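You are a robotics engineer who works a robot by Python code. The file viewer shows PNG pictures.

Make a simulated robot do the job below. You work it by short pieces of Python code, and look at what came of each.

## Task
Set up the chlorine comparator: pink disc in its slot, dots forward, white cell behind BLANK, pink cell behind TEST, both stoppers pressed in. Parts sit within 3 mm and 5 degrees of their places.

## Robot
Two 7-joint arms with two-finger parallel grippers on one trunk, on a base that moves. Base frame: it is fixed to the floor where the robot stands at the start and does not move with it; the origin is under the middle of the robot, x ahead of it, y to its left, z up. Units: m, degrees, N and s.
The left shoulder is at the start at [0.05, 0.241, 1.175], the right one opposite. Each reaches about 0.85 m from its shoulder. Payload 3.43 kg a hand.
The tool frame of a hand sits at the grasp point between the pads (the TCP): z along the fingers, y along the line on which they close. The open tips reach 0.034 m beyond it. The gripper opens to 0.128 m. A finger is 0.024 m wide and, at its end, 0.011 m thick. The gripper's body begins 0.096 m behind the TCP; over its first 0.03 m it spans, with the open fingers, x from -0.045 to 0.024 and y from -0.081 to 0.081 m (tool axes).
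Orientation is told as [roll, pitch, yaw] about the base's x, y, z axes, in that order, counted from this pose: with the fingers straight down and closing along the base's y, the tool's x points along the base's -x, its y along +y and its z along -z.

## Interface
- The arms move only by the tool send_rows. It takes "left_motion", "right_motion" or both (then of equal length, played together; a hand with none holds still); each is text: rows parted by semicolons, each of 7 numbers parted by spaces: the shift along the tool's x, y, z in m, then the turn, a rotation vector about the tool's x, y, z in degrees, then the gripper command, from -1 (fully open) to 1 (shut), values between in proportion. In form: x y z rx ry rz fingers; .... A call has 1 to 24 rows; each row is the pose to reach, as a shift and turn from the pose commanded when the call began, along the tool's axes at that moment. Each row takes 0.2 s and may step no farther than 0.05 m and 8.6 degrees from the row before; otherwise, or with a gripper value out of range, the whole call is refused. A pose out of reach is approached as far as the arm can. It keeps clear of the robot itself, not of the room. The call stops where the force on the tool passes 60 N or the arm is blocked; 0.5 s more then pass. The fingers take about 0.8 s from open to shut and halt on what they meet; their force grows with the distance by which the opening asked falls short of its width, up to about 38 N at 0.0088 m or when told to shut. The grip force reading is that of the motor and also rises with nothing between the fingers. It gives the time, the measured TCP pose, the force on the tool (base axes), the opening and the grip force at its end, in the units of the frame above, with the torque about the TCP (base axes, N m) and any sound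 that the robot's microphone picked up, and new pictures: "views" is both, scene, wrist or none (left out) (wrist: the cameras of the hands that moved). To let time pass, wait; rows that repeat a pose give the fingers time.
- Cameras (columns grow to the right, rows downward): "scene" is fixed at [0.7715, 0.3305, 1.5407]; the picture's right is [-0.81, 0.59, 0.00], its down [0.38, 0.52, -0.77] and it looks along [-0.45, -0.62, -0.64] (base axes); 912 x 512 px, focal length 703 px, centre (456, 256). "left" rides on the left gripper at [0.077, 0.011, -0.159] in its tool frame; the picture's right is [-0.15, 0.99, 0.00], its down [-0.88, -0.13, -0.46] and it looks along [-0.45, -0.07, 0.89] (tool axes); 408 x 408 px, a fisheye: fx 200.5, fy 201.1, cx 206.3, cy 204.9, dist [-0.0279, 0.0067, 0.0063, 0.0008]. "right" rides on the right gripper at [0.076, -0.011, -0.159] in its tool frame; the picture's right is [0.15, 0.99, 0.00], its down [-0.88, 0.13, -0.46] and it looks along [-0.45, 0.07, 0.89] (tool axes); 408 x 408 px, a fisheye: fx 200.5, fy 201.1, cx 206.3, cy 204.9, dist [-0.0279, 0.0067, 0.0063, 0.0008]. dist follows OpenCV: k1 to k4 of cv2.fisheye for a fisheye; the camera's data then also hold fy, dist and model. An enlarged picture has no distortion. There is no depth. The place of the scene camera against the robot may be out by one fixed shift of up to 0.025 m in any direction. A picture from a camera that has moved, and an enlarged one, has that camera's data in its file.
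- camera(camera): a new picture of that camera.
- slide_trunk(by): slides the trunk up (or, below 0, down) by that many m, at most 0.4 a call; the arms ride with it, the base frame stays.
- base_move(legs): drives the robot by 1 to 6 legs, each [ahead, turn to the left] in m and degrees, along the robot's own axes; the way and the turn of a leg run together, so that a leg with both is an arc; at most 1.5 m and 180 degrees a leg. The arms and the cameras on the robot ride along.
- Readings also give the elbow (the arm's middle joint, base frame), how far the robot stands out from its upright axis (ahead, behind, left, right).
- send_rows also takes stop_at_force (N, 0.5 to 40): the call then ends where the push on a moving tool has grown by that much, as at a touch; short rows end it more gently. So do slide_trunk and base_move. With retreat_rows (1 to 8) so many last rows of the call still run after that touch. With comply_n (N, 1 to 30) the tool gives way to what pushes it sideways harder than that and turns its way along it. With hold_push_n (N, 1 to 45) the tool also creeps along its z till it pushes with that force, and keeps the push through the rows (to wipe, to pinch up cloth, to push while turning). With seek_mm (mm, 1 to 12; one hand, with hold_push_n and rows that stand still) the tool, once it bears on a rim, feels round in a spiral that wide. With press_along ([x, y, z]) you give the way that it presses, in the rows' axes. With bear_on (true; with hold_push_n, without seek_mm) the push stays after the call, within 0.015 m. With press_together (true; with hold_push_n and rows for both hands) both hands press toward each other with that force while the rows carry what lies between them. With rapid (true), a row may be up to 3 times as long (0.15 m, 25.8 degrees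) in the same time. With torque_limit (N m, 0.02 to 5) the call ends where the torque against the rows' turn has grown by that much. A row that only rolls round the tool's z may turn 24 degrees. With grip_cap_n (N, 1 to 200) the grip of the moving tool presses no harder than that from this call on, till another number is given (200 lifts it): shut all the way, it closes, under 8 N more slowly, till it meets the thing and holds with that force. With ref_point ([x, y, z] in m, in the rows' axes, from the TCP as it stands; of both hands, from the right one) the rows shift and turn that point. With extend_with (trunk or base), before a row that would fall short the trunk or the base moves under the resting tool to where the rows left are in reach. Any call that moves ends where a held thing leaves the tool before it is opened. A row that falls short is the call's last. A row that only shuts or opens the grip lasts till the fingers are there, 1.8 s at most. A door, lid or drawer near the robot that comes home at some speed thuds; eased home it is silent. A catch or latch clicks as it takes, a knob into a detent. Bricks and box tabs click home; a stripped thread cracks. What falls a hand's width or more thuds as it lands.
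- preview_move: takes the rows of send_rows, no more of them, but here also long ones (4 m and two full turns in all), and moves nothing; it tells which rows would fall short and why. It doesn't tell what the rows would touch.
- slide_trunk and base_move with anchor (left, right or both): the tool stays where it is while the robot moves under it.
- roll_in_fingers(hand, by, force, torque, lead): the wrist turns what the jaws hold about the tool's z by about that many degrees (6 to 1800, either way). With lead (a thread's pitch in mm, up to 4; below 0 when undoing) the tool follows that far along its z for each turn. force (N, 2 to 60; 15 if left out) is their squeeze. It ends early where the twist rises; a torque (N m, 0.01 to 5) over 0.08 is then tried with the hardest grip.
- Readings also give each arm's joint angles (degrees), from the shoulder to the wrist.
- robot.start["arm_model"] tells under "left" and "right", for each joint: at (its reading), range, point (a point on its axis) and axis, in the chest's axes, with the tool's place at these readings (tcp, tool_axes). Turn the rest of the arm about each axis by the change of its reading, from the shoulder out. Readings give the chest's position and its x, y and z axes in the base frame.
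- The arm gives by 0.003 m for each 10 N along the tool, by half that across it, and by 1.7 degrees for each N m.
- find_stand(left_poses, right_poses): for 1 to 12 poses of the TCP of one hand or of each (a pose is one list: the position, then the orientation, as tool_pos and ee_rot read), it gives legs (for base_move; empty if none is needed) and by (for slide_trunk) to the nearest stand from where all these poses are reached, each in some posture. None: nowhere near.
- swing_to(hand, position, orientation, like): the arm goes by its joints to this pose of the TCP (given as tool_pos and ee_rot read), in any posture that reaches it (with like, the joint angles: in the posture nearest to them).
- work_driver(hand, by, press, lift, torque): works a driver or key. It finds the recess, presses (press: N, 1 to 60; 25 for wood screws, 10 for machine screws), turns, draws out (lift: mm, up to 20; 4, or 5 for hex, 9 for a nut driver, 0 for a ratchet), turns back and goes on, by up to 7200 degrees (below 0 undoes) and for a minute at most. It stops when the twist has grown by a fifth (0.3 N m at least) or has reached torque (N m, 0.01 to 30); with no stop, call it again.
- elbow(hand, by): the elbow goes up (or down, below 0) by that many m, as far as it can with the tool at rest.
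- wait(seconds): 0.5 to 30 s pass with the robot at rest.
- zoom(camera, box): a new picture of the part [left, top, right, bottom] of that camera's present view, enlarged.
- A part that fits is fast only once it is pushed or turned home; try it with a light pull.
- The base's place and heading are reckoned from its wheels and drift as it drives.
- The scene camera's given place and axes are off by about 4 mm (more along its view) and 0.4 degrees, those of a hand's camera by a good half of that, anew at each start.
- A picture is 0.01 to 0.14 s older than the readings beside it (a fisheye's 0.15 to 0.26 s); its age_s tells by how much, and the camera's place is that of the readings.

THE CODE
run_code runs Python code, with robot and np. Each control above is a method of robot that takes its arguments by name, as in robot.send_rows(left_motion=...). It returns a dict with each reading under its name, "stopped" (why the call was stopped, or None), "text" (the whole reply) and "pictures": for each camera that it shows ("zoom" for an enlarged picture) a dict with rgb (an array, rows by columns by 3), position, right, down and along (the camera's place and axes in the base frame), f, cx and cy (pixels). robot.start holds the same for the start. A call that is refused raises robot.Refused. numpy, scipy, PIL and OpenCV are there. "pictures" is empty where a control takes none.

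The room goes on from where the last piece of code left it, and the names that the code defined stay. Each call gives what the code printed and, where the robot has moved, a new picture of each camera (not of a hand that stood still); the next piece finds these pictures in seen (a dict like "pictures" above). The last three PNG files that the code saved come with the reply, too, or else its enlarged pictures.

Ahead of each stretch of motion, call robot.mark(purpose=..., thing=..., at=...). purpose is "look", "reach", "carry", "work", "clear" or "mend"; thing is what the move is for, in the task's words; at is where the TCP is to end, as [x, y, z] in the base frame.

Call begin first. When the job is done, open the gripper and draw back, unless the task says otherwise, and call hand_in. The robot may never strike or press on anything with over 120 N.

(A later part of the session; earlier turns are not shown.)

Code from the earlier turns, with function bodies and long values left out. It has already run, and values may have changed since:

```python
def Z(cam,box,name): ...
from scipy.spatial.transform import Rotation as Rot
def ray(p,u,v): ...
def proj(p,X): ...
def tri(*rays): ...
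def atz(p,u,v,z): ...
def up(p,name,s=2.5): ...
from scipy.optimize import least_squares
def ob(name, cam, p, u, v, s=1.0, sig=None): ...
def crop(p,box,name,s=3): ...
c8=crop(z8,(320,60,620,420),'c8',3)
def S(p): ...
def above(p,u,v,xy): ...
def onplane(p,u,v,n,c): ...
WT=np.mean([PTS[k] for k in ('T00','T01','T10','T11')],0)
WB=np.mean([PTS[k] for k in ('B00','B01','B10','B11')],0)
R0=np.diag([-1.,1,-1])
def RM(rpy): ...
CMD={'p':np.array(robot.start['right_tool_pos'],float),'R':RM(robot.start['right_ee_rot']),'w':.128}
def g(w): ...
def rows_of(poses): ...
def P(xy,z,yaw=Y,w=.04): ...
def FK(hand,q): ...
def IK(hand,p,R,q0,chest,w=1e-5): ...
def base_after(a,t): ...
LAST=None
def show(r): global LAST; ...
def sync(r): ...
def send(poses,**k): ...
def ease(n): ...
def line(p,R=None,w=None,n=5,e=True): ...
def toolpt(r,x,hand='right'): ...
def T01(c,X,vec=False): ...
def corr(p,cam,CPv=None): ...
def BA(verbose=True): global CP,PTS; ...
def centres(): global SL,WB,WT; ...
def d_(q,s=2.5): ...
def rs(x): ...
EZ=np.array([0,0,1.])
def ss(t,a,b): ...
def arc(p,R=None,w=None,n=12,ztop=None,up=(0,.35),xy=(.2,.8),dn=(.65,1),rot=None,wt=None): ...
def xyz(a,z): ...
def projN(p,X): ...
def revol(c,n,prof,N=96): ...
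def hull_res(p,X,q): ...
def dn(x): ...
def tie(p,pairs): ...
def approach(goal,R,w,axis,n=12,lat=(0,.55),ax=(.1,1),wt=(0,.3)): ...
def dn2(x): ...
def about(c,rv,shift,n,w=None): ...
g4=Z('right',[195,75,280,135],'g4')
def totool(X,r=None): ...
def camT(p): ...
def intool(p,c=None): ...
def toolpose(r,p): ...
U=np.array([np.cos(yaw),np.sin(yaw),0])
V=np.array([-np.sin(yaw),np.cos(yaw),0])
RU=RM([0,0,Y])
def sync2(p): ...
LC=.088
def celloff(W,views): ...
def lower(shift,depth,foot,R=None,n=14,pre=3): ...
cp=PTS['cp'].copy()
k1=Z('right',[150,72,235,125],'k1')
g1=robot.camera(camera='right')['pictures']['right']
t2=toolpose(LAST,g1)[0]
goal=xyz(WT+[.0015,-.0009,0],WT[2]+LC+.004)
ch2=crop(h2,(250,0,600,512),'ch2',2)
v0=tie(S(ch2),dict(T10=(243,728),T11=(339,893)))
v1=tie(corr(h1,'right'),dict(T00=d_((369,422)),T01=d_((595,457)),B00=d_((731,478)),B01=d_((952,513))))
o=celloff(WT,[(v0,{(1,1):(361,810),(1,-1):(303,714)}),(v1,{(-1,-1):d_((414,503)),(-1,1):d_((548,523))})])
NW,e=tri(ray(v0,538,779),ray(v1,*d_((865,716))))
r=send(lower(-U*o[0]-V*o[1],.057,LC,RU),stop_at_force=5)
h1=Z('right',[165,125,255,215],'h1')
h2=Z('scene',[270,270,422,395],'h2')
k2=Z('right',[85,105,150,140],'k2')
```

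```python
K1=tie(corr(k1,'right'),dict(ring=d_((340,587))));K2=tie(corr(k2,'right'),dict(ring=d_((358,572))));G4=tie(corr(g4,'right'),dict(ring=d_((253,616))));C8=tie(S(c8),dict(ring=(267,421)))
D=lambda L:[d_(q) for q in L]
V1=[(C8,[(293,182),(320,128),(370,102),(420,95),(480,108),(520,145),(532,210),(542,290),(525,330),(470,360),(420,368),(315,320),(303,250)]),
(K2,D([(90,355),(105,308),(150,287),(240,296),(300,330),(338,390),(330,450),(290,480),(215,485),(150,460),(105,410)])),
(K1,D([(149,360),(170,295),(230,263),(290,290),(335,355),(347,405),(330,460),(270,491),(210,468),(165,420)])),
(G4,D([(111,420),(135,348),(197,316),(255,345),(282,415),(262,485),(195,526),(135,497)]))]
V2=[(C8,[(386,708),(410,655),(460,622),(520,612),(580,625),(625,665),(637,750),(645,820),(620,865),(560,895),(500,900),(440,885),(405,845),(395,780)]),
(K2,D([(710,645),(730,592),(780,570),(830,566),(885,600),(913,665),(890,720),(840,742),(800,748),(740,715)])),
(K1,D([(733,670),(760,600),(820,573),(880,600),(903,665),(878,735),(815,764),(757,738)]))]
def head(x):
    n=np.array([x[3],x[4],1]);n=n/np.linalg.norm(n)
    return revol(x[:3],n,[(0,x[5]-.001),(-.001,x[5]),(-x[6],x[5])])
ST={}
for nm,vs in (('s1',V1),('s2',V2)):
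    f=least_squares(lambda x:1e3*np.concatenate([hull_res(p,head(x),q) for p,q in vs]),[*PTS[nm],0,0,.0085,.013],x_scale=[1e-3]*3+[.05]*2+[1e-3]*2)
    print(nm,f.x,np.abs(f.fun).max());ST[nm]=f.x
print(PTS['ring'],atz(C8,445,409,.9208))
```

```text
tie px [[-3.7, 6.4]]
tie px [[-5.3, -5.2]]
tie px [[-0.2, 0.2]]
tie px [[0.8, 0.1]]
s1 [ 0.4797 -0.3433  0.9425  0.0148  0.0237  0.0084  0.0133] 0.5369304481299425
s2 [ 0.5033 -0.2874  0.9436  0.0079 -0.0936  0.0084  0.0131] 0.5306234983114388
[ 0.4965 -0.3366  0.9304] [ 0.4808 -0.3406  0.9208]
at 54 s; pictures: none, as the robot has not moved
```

```python
sync2(h1)
robot.mark(purpose='clear',thing='pink cell',at=xyz(CMD['p'],1.074).tolist())
r=send([(CMD['p'],CMD['R'],.029)])
S2=np.array([.5030,-.2870,.9436]);S1=ST['s1'][:3].copy()
goal=xyz(S2,.9675)
robot.mark(purpose='reach',thing='stopper',at=goal.tolist())
r=send(arc(goal,RU,.029,n=18,ztop=1.074,up=(0,.28),xy=(.23,.64),dn=(.52,1)))
g1=Z('right',[175,150,245,220],'g1');up(g1,'g1')
g2=Z('scene',[270,235,422,350],'g2')
g3=Z('left',[28,155,68,195],'g3');up(g3,'g3',2)
print(toolpose(LAST,g1)[0],goal)
```

```text
stopped None t 55.0 pos [0.5612, -0.1947, 1.0222] rot [-0.2, -0.1, -7.1] F [0.8, -0.9, 0.4] T [-0.01, -0.01, 0.01] w 0.0293 gf 0.1 q [11.0, 107.6, -6.5, 117.6, 107.5, -86.6, 61.0]
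    right joints allow a turn about the tool's z of: [130.0, -230.0]
    robot x, y, heading: [0.0614, 0.0152, 29.7]
    chest position: [0.0593, 0.0148, 1.1764]
stopped None t 58.9 pos [0.5025, -0.2873, 0.9666] rot [-0.2, -0.1, -7.1] F [0.4, -0.6, 1.1] T [0.0, -0.01, -0.03] w 0.0293 gf 0.0 q [45.5, 122.0, -56.4, 127.7, 104.0, -72.4, 46.9]
    right joints allow a turn about the tool's z of: [150.0, -220.0]
    robot x, y, heading: [0.0614, 0.0152, 29.7]
    chest position: [0.0594, 0.0148, 1.1764]
[ 0.5022 -0.2877  0.9671] [ 0.503  -0.287   0.9675]
at 59 s; pictures: scene, right, g1.png, g2.png, g3.png
```

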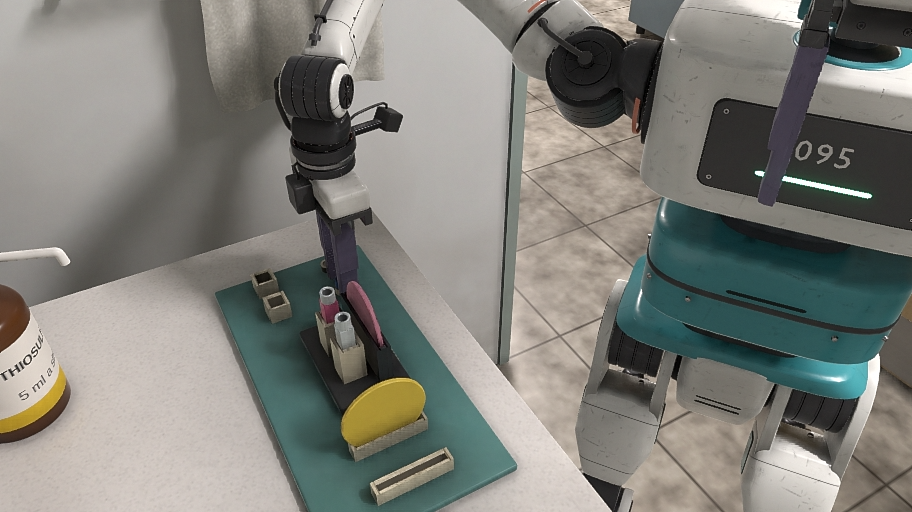

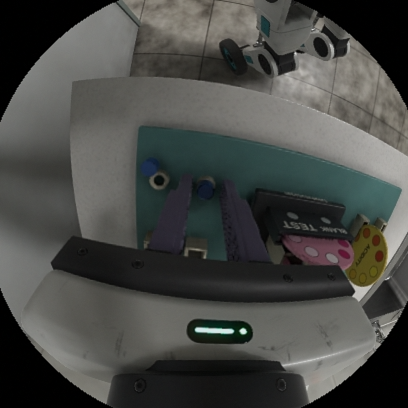

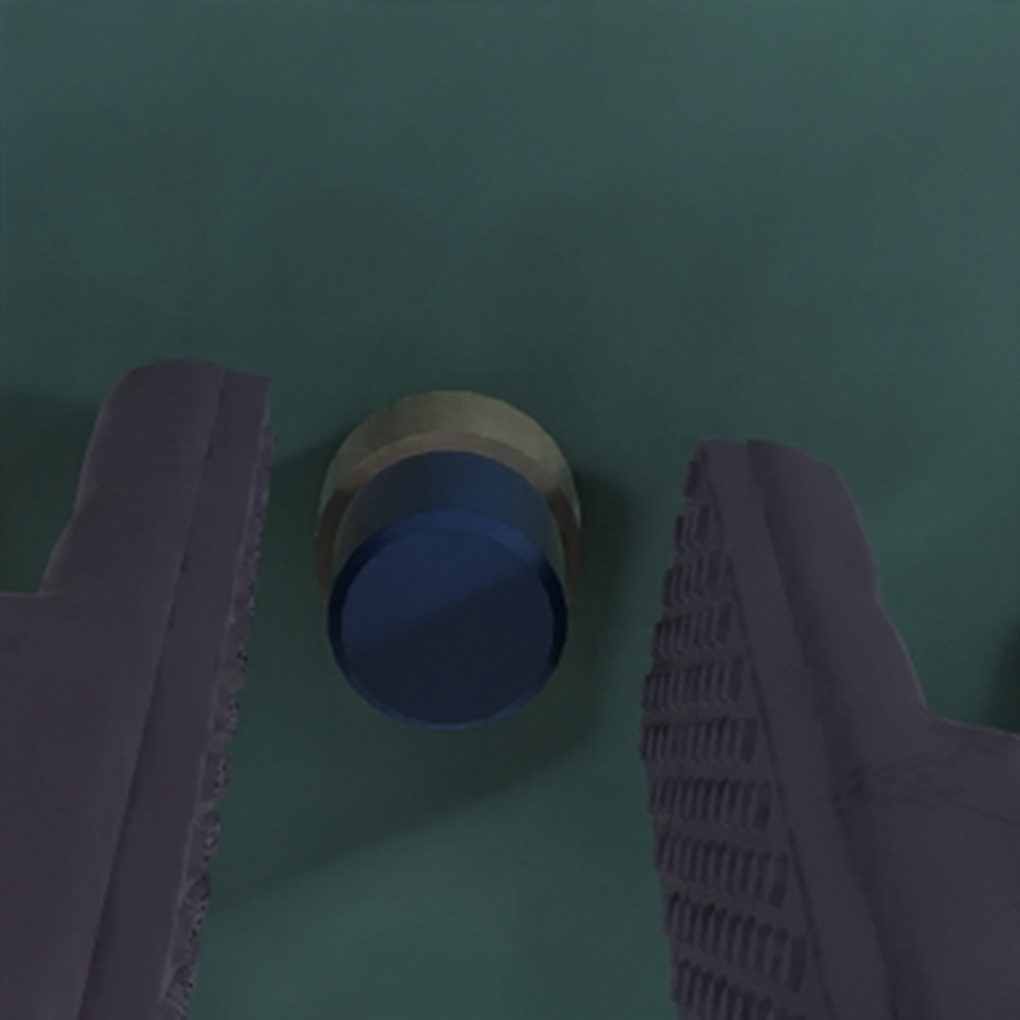

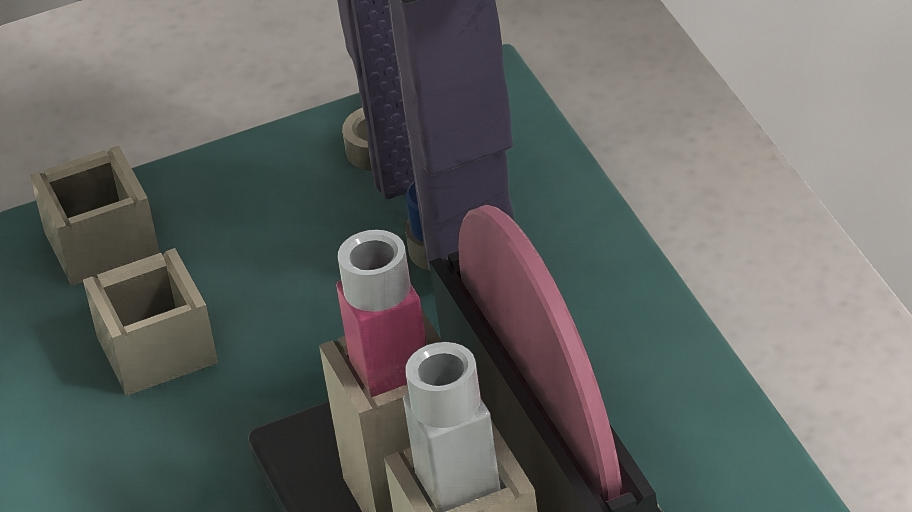

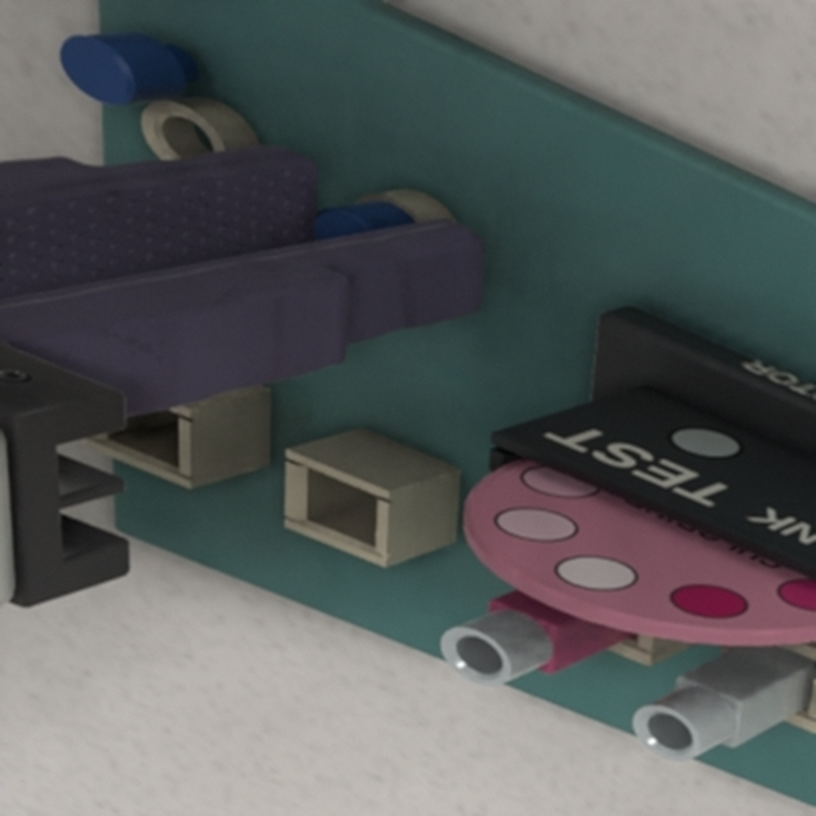

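```python
x=atz(intool(g1),*d_((447,627)),.0235);print('stopper top in tool',x)
G2=tie(S(g2),dict(T10=(319,347),B10=(384,457)))
NP=atz(G2,372,254,NW[2]);print(NP,NP-WT,atz(G2,441,368,NW[2])-WB)
p=CMD['p']+RU@np.array([x[0]*.5,x[1],0])
r=send([(p,RU,.024),(p,RU,0)])
g1=Z('right',[175,150,245,220],'g1');t2=toolpose(LAST,g1)[0];print(t2)
assert .014<r['right_grip_width']<.018
LS=.9672-.9215
goal=xyz(NP+[.0007,-.0005,0],NP[2]+LS+.005)
robot.mark(purpose='carry',thing='stopper',at=goal.tolist())
r=send(arc(goal,RU,0,n=21,ztop=1.088,up=(0,.52),xy=(.36,.88),dn=(.76,1)))
h1=Z('right',[175,150,245,220],'h1');up(h1,'h1')
h2=robot.zoom(camera='scene',box=[255,245,407,330])['pictures']['zoom'];ch2=crop(h2,(300,80,600,420),'ch2',3)
h3=Z('left',[38,178,68,208],'h3');up(h3,'h3',2.5)
print(toolpose(LAST,h1)[0],CMD['p'])
```

```text
stopper top in tool [-0.0008 -0.0009  0.0235]
tie px [[-1.0, 2.8], [-1.1, 0.5]]
[ 0.5617 -0.1953  1.0197] [ 0.0002 -0.0001  0.0359] [0.0005 0.0002 0.0359]
stopped None t 60.1 pos [0.5042, -0.2873, 0.9665] rot [0.1, 0.5, -7.1] F [0.4, 0.4, 0.2] T [0.02, -0.02, 0.01] w 0.0153 gf 37.6 q [45.5, 121.7, -56.4, 127.0, 104.5, -72.7, 46.2]
    right joints allow a turn about the tool's z of: [150.0, -220.0]
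    robot x, y, heading: [0.0614, 0.0152, 29.7]
    chest position: [0.0594, 0.0148, 1.1764]
[ 0.5046 -0.2876  0.9664]
stopped None t 64.6 pos [0.5629, -0.1956, 1.0694] rot [0.1, 0.5, -7.1] F [0.2, 0.4, -0.2] T [0.04, -0.02, 0.0] w 0.0153 gf 38.0 q [9.9, 110.6, 1.0, 113.6, 113.5, -92.2, 59.0]
    right joints allow a turn about the tool's z of: [130.0, -230.0]
    robot x, y, heading: [0.0614, 0.0152, 29.7]
    chest position: [0.0594, 0.0148, 1.1768]
[ 0.563  -0.1964  1.0701] [ 0.5624 -0.1958  1.0704]
at 65 s; pictures: scene, right, h1.png, ch2.png, h3.png
```

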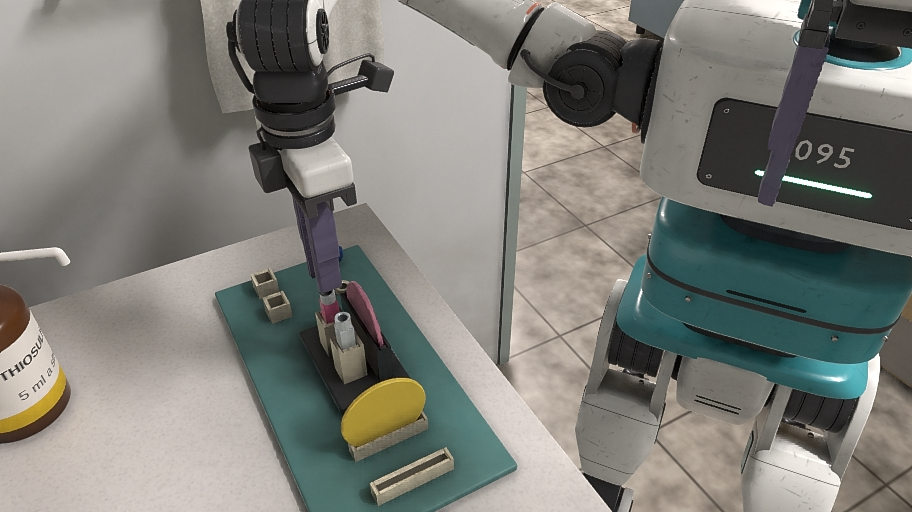

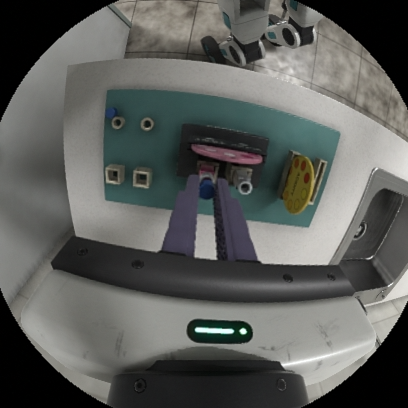

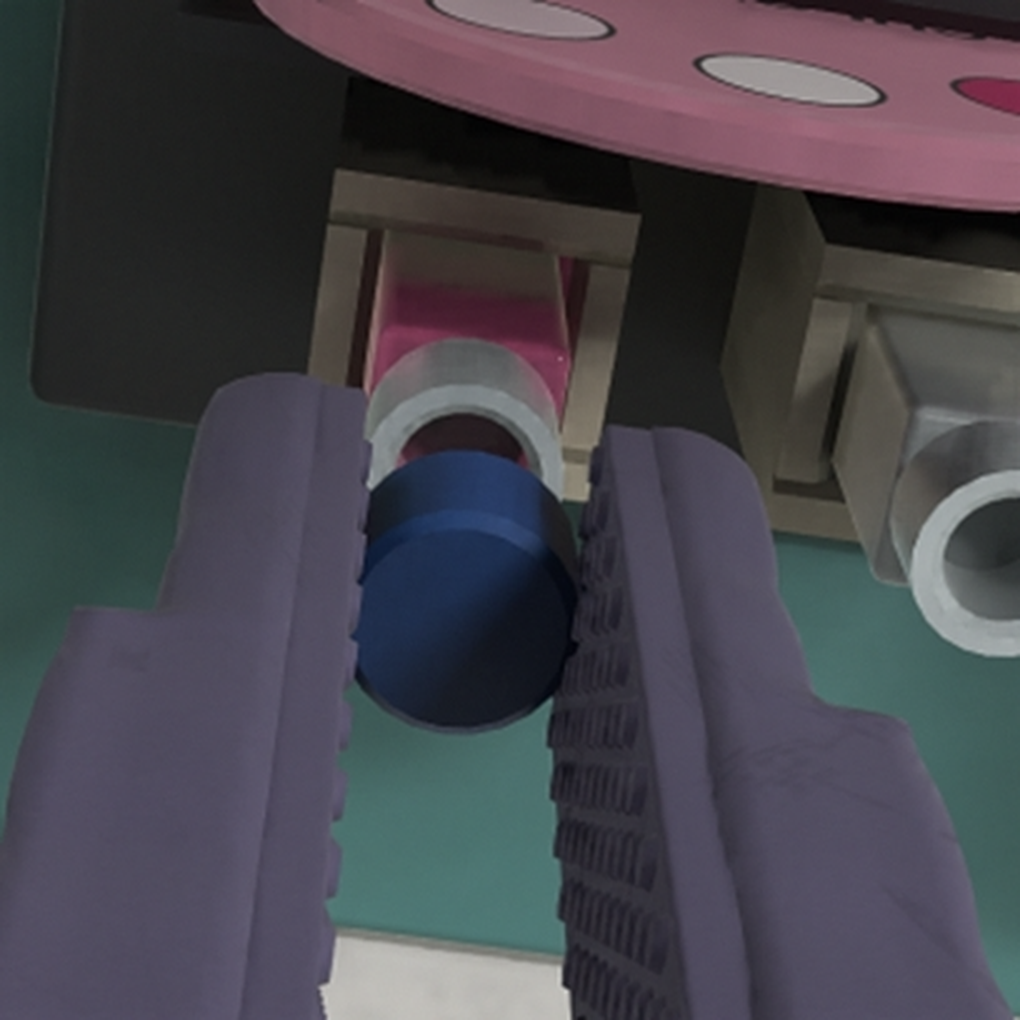

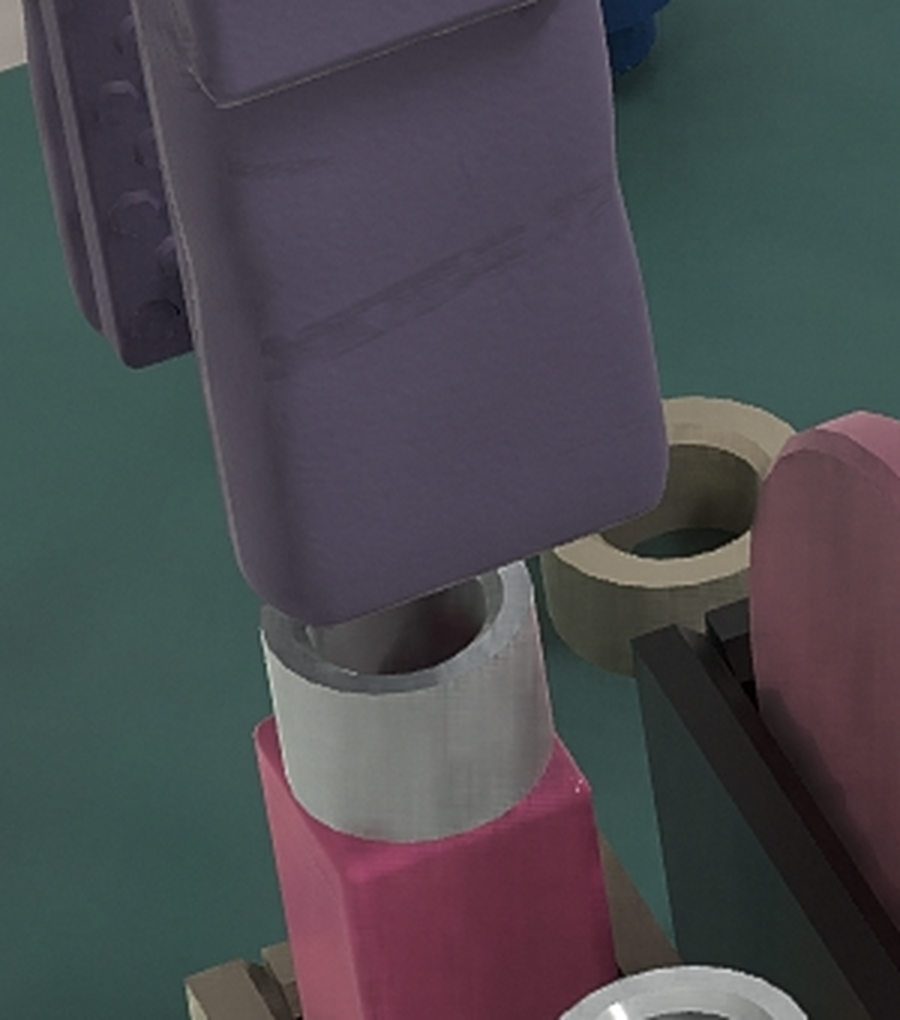

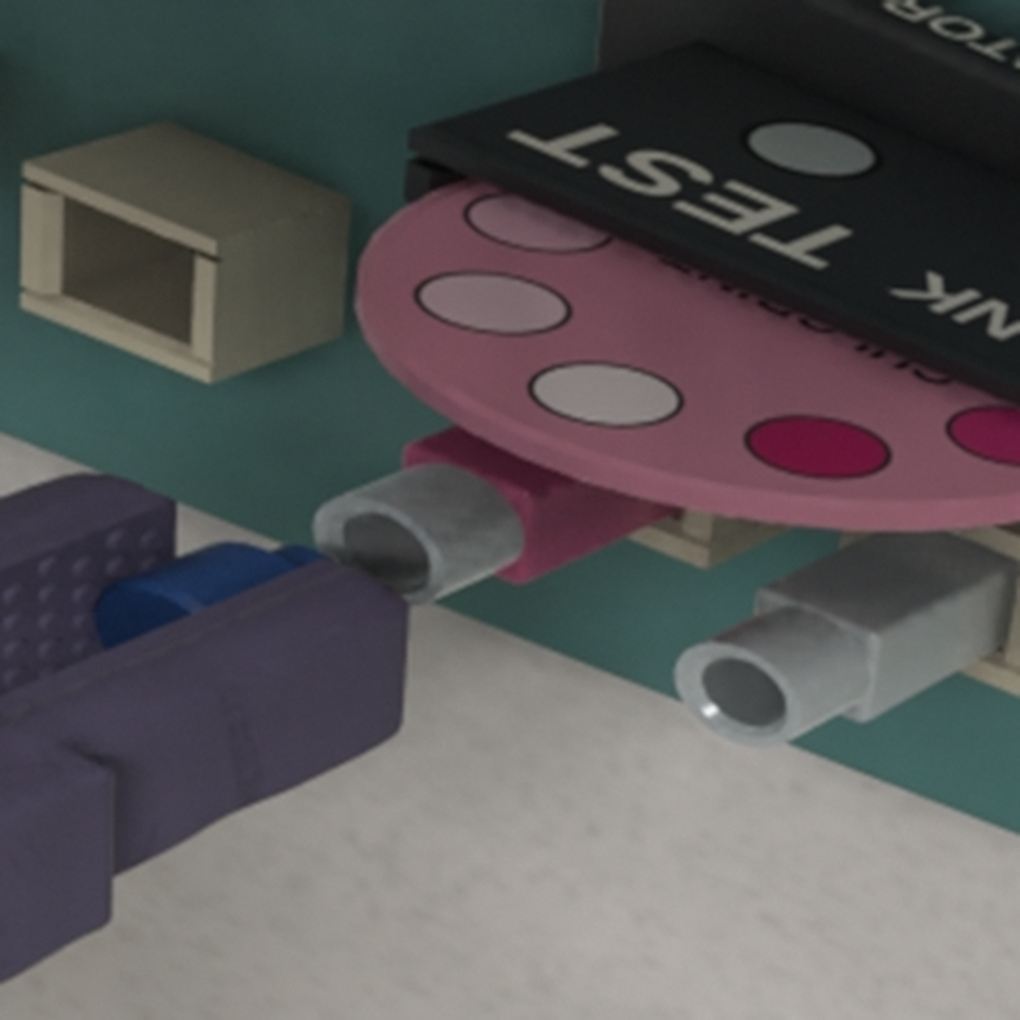

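```python
def circ(p,qs,z,r=None):
    Q=np.array([atz(p,*d_(q),z)[:2] for q in qs])
    f=least_squares(lambda x:1e3*(np.hypot(*(Q-x[:2]).T)-(r or x[2])),[*(Q.mean(0)-[.003,0]),.008],x_scale=1e-3);return f.x,f.fun.round(2)
H=intool(h1)
zn=1.0701-NP[2]
nk=circ(H,[(468,385),(400,402),(370,437),(530,410),(555,445),(563,480)],zn,.008);print(nk)
st=atz(H,*d_((466,629)),.0232);print(st)
print('head bottom',circ(H,[(468,450),(410,462),(375,487),(520,465),(555,495),(573,530)],.0362,.0084))
print('well',(atz(H,*d_((335,168)),1.0701-.9837)+atz(H,*d_((641,213)),1.0701-.9837))/2+[-.0136,0,0],np.linalg.norm(atz(H,*d_((335,168)),1.0701-.9837)-atz(H,*d_((641,213)),1.0701-.9837)))
print(Rot.from_matrix(toolpose(LAST,h1)[1]@R0).as_euler('xyz',degrees=True))
```

```text
(array([-0.0002, -0.0002,  0.008 ]), array([-0.02,  0.06, -0.06,  0.02, -0.03,  0.  ]))
[-0.0007  0.0004  0.0232]
head bottom (array([-0.0007,  0.0001,  0.008 ]), array([ 0.02, -0.02,  0.02, -0.01, -0.01,  0.02]))
well [-0.0002  0.      0.0864] 0.02698525739619401
[ 0.0171  0.4731 -7.0565]
at 65 s; pictures: none, as the robot has not moved
```

```python
robot.mark(purpose='work',thing='stopper',at=xyz(CMD['p'],1.056).tolist())
r=send(lower(CMD['R']@[.0005,-.0003,0],.016,LS,n=7,pre=1),stop_at_force=6)
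h1=Z('right',[175,150,245,220],'h1');up(h1,'h1')
h3=Z('left',[38,178,68,208],'h3');up(h3,'h3',2.5)
print(toolpose(LAST,h1)[0])
```

```text
stopped None t 66.3 pos [0.5624, -0.1963, 1.0558] rot [0.0, 0.4, -7.1] F [-1.4, -0.2, 4.2] T [-0.04, -0.02, -0.01] w 0.0153 gf 37.8 q [10.3, 109.3, -1.1, 114.9, 111.6, -90.8, 59.6]
    right joints allow a turn about the tool's z of: [130.0, -230.0]
    robot x, y, heading: [0.0614, 0.0152, 29.7]
    chest position: [0.0591, 0.0149, 1.1768]
    heard: snap
[ 0.5628 -0.1972  1.0555]
at 66 s; pictures: scene, right, h1.png, h3.png
```

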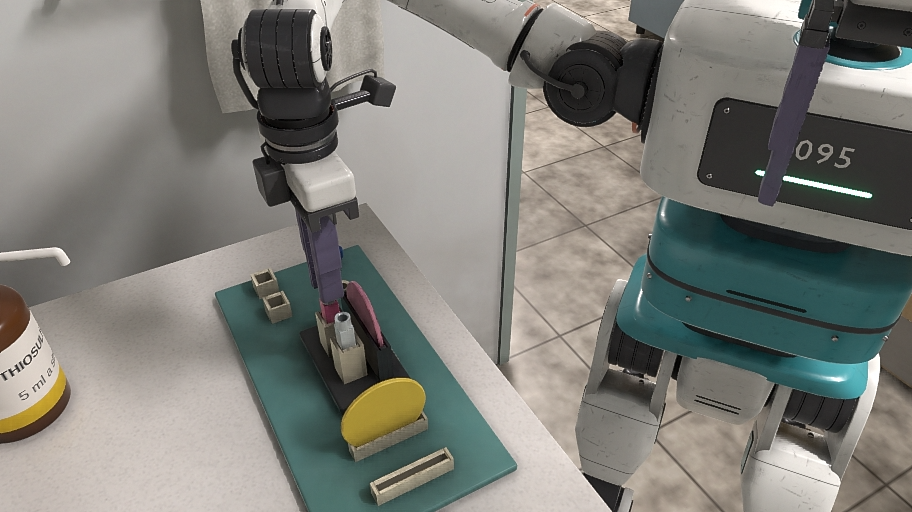

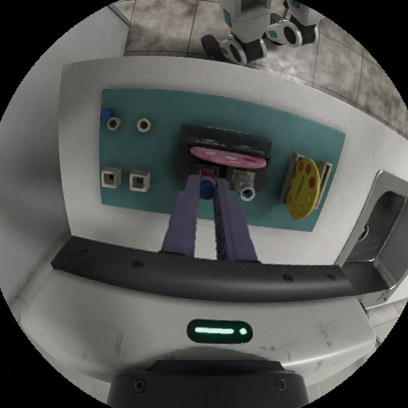

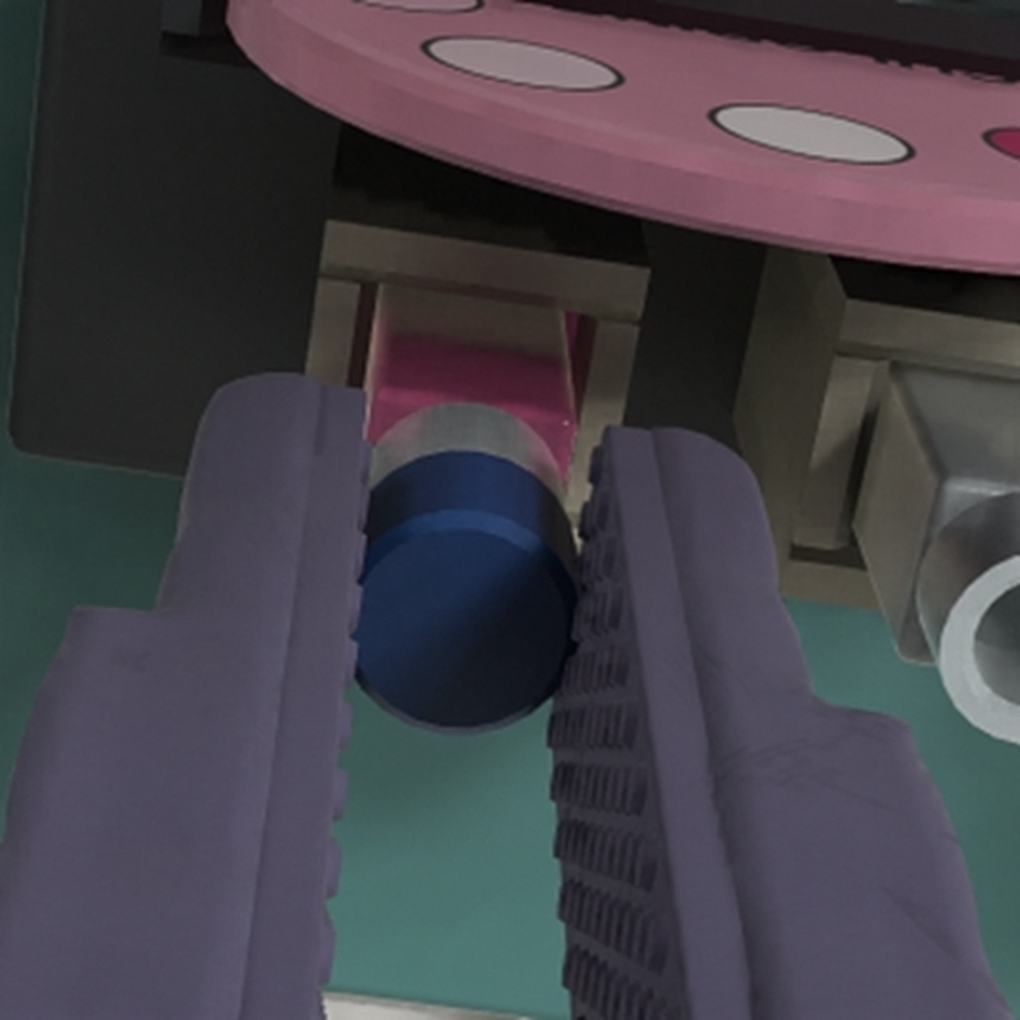

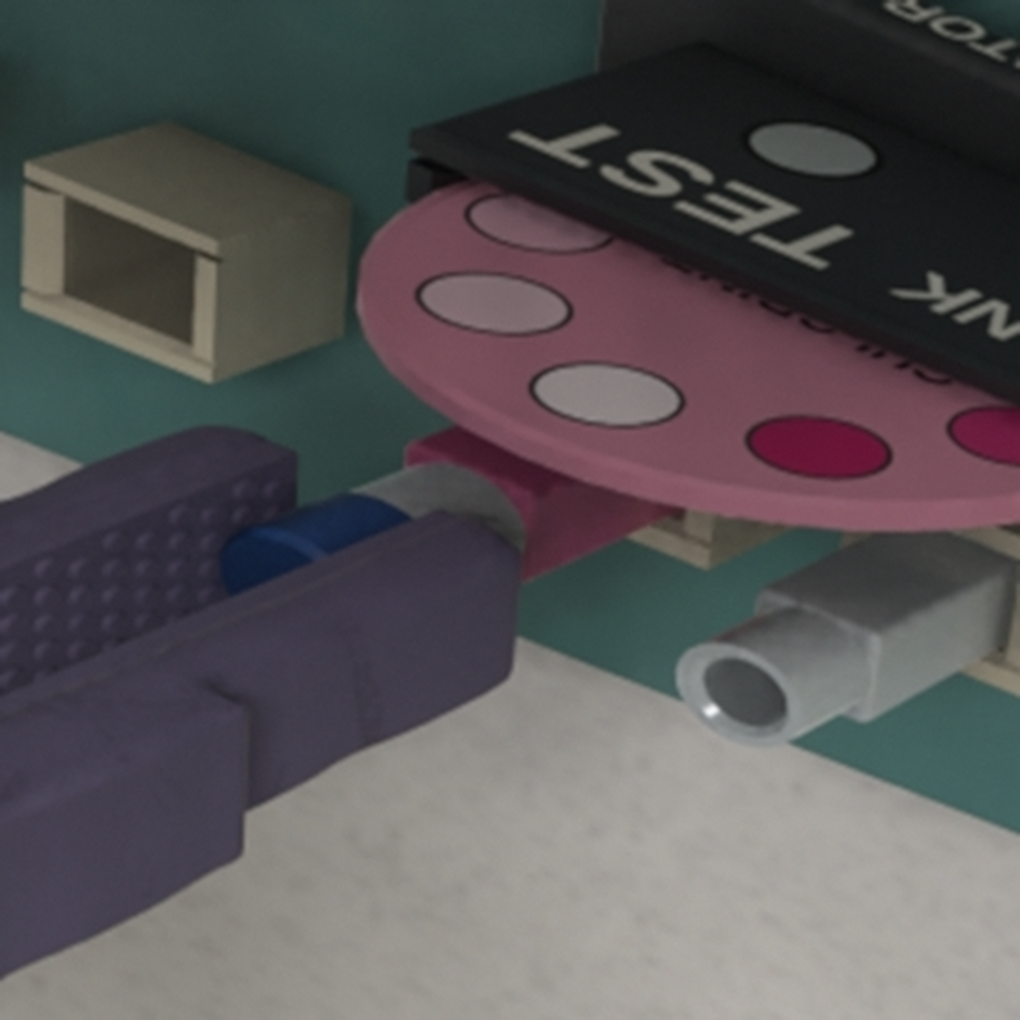

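```python
p0=CMD['p'].copy()
r=send(line(p0-EZ*.0035,n=3))
r=send(line(p0+EZ*.0055,n=4))
h1=Z('right',[175,150,245,220],'h1');up(h1,'h1')
h3=Z('left',[38,178,68,208],'h3');up(h3,'h3',2.5)
h2=robot.zoom(camera='scene',box=[255,245,407,330])['pictures']['zoom'];ch2=crop(h2,(300,80,600,420),'ch2',3)
```

```text
stopped None t 67.0 pos [0.5624, -0.1959, 1.0557] rot [-0.1, 0.3, -7.1] F [-0.7, -0.3, 12.0] T [-0.05, 0.04, 0.03] w 0.0153 gf 37.4 q [10.1, 109.2, -1.0, 114.9, 111.4, -90.7, 59.7]
    right joints allow a turn about the tool's z of: [130.0, -230.0]
    robot x, y, heading: [0.0613, 0.0152, 29.7]
    chest position: [0.0586, 0.0156, 1.1762]
stopped None t 68.2 pos [0.5609, -0.1957, 1.0581] rot [0.0, 0.2, -7.0] F [0.5, -1.1, -0.7] T [0.02, -0.01, -0.02] w 0.0153 gf 37.8 q [10.6, 109.6, -0.7, 114.9, 111.9, -91.1, 59.7]
    right joints allow a turn about the tool's z of: [130.0, -230.0]
    robot x, y, heading: [0.0614, 0.0152, 29.7]
    chest position: [0.0596, 0.0147, 1.1785]
at 68 s; pictures: scene, right, h1.png, h3.png, ch2.png
```

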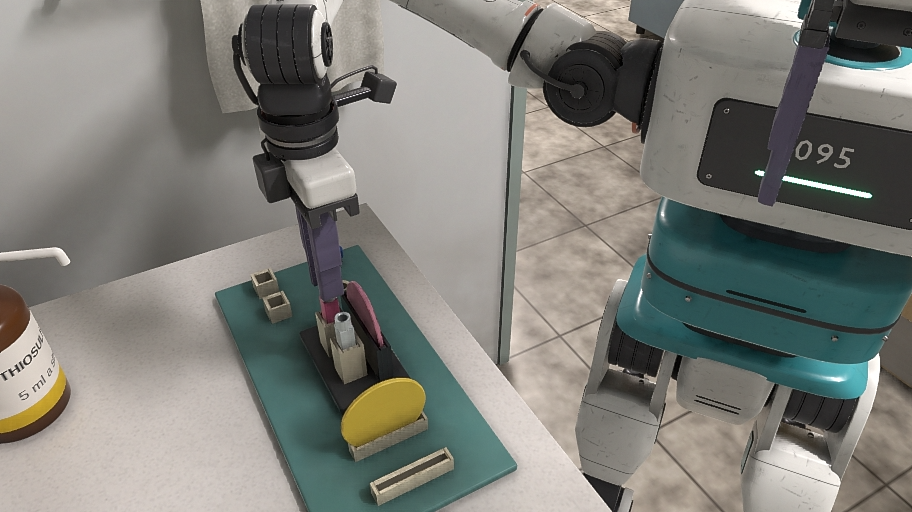

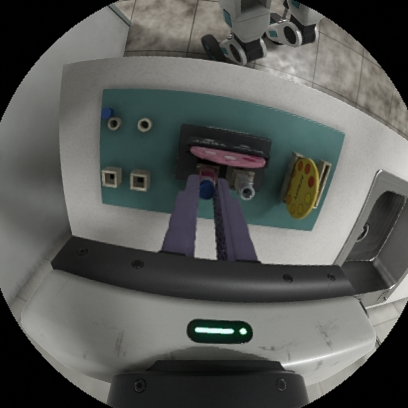

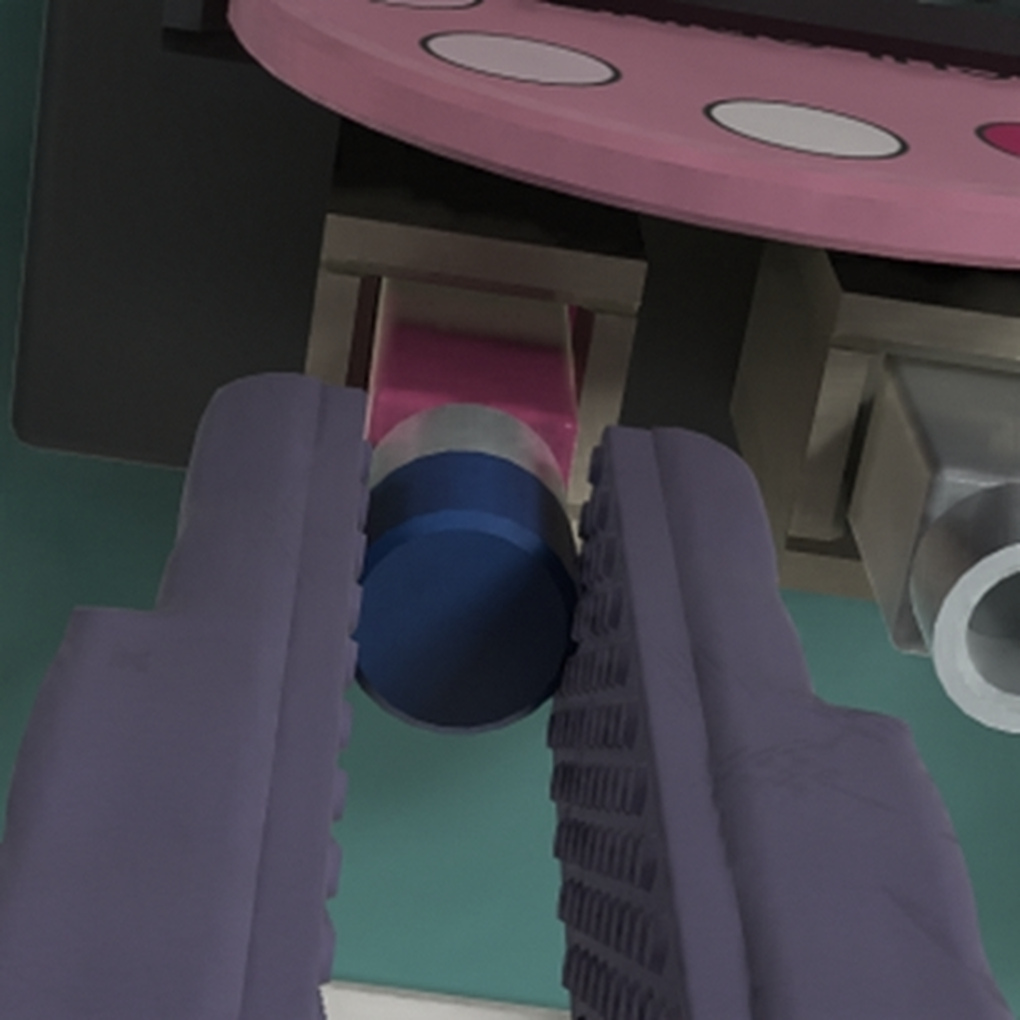

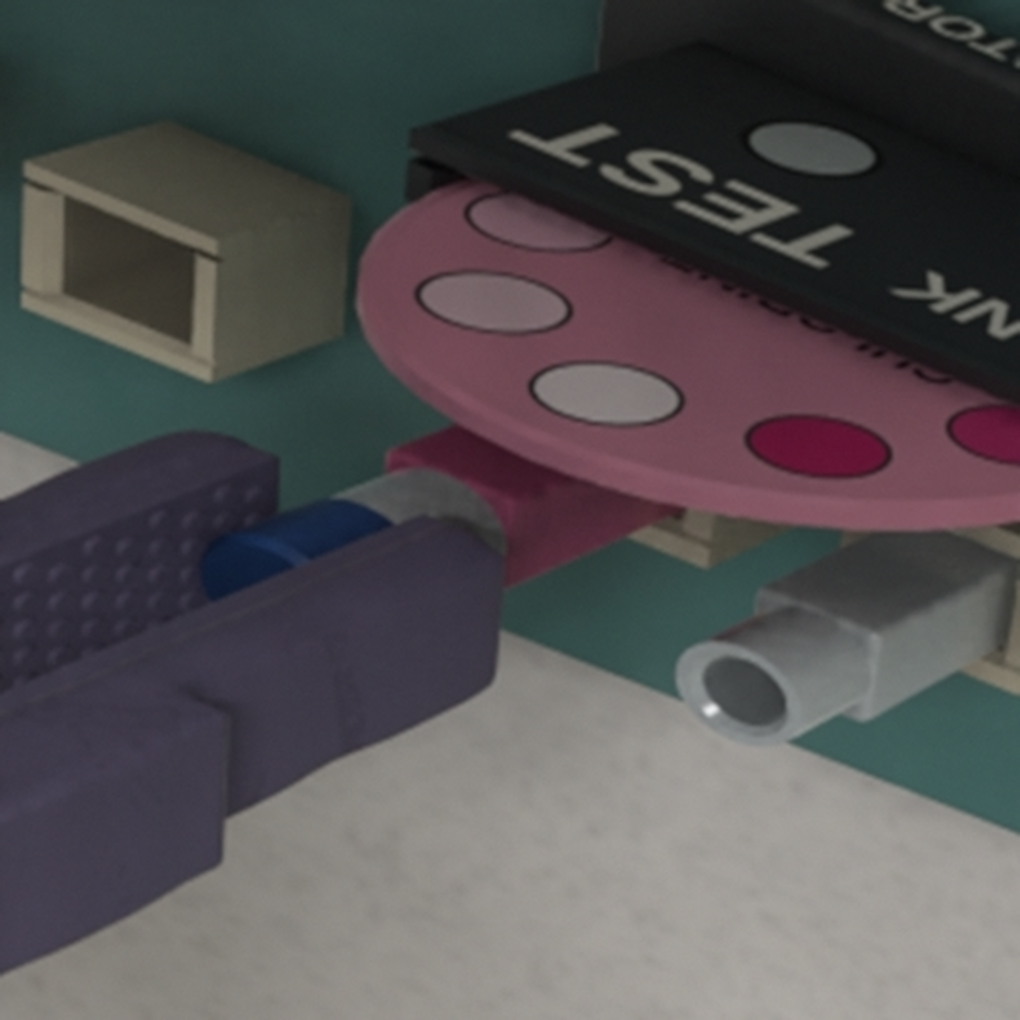

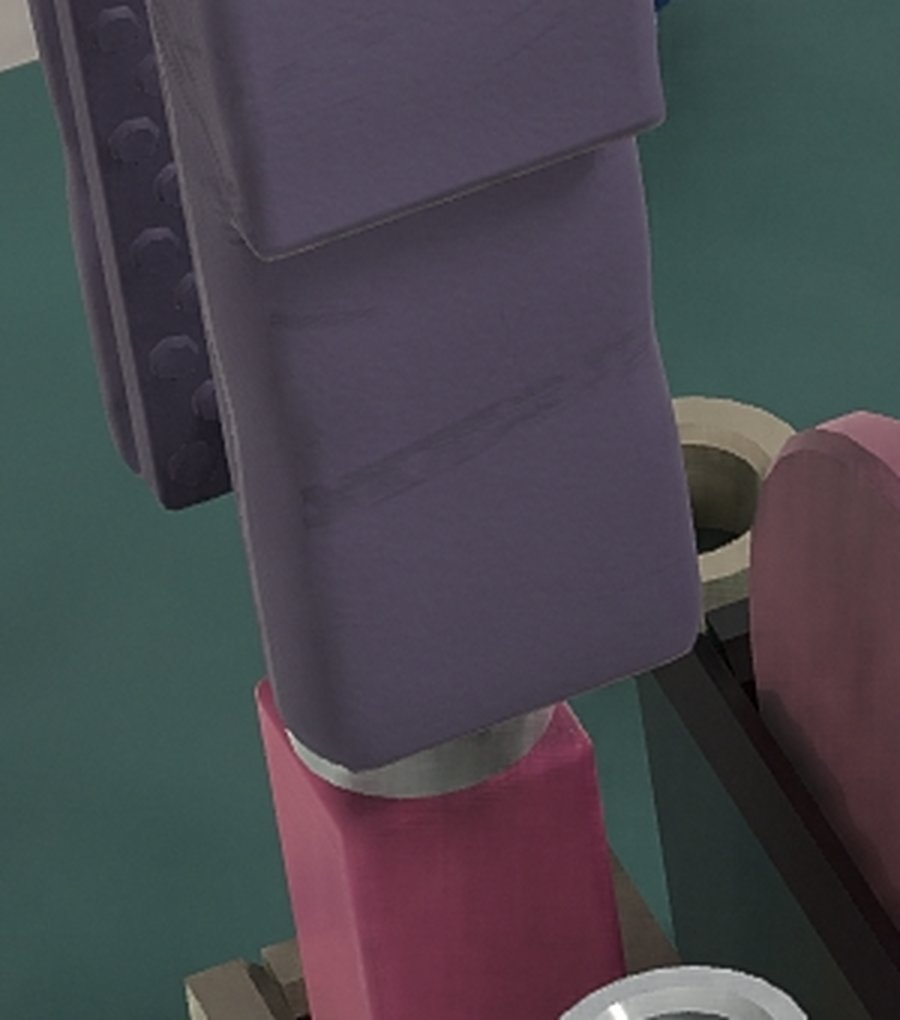

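```python
r=send(line(p0+EZ*.0005,n=3))
robot.mark(purpose='clear',thing='stopper',at=xyz(CMD['p'],1.084).tolist())
r=send([(CMD['p'],CMD['R'],.031)])
sync2(robot.camera(camera='right')['pictures']['right'])
R1=RM([0,0,21.7]);goal=xyz(S1,.9665)
robot.mark(purpose='reach',thing='stopper',at=goal.tolist())
r=send(arc(goal,R1,.031,n=19,ztop=1.084,up=(0,.2),xy=(.15,.63),dn=(.48,1)))
g1=Z('right',[175,150,245,220],'g1');up(g1,'g1')
g2=Z('scene',[270,225,422,340],'g2')
g3=Z('left',[25,150,65,190],'g3');up(g3,'g3',2)
print(toolpose(LAST,g1)[0],goal)
```

```text
stopped None t 68.8 pos [0.5628, -0.1963, 1.0545] rot [0.0, 0.2, -7.1] F [0.0, 0.2, 2.9] T [0.0, 0.0, 0.02] w 0.0153 gf 38.2 q [10.6, 109.2, -1.2, 115.1, 111.4, -90.8, 59.9]
    right joints allow a turn about the tool's z of: [130.0, -230.0]
    robot x, y, heading: [0.0614, 0.0152, 29.7]
    chest position: [0.0595, 0.0147, 1.1786]
stopped None t 69.6 pos [0.563, -0.198, 1.0534] rot [-0.1, 0.2, -7.1] F [-0.2, -0.3, 0.8] T [-0.01, -0.01, 0.05] w 0.0315 gf 0.0 q [10.7, 109.1, -1.5, 115.1, 111.3, -90.7, 59.8]
    right joints allow a turn about the tool's z of: [130.0, -230.0]
    robot x, y, heading: [0.0614, 0.0152, 29.7]
    chest position: [0.0595, 0.0147, 1.1785]
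stopped None t 73.7 pos [0.4776, -0.3426, 0.967] rot [0.0, 0.0, 21.2] F [-0.5, 0.1, -0.4] T [-0.01, 0.01, 0.0] w 0.0315 gf 0.0 q [60.4, 129.0, -70.9, 126.4, 102.2, -75.7, 7.2]
    right joints allow a turn about the tool's z of: [170.0, -180.0]
    robot x, y, heading: [0.0614, 0.0152, 29.7]
    chest position: [0.0596, 0.0147, 1.1786]
[ 0.4786 -0.3426  0.9664] [ 0.4797 -0.3433  0.9665]
at 74 s; pictures: scene, right, g1.png, g2.png, g3.png
```

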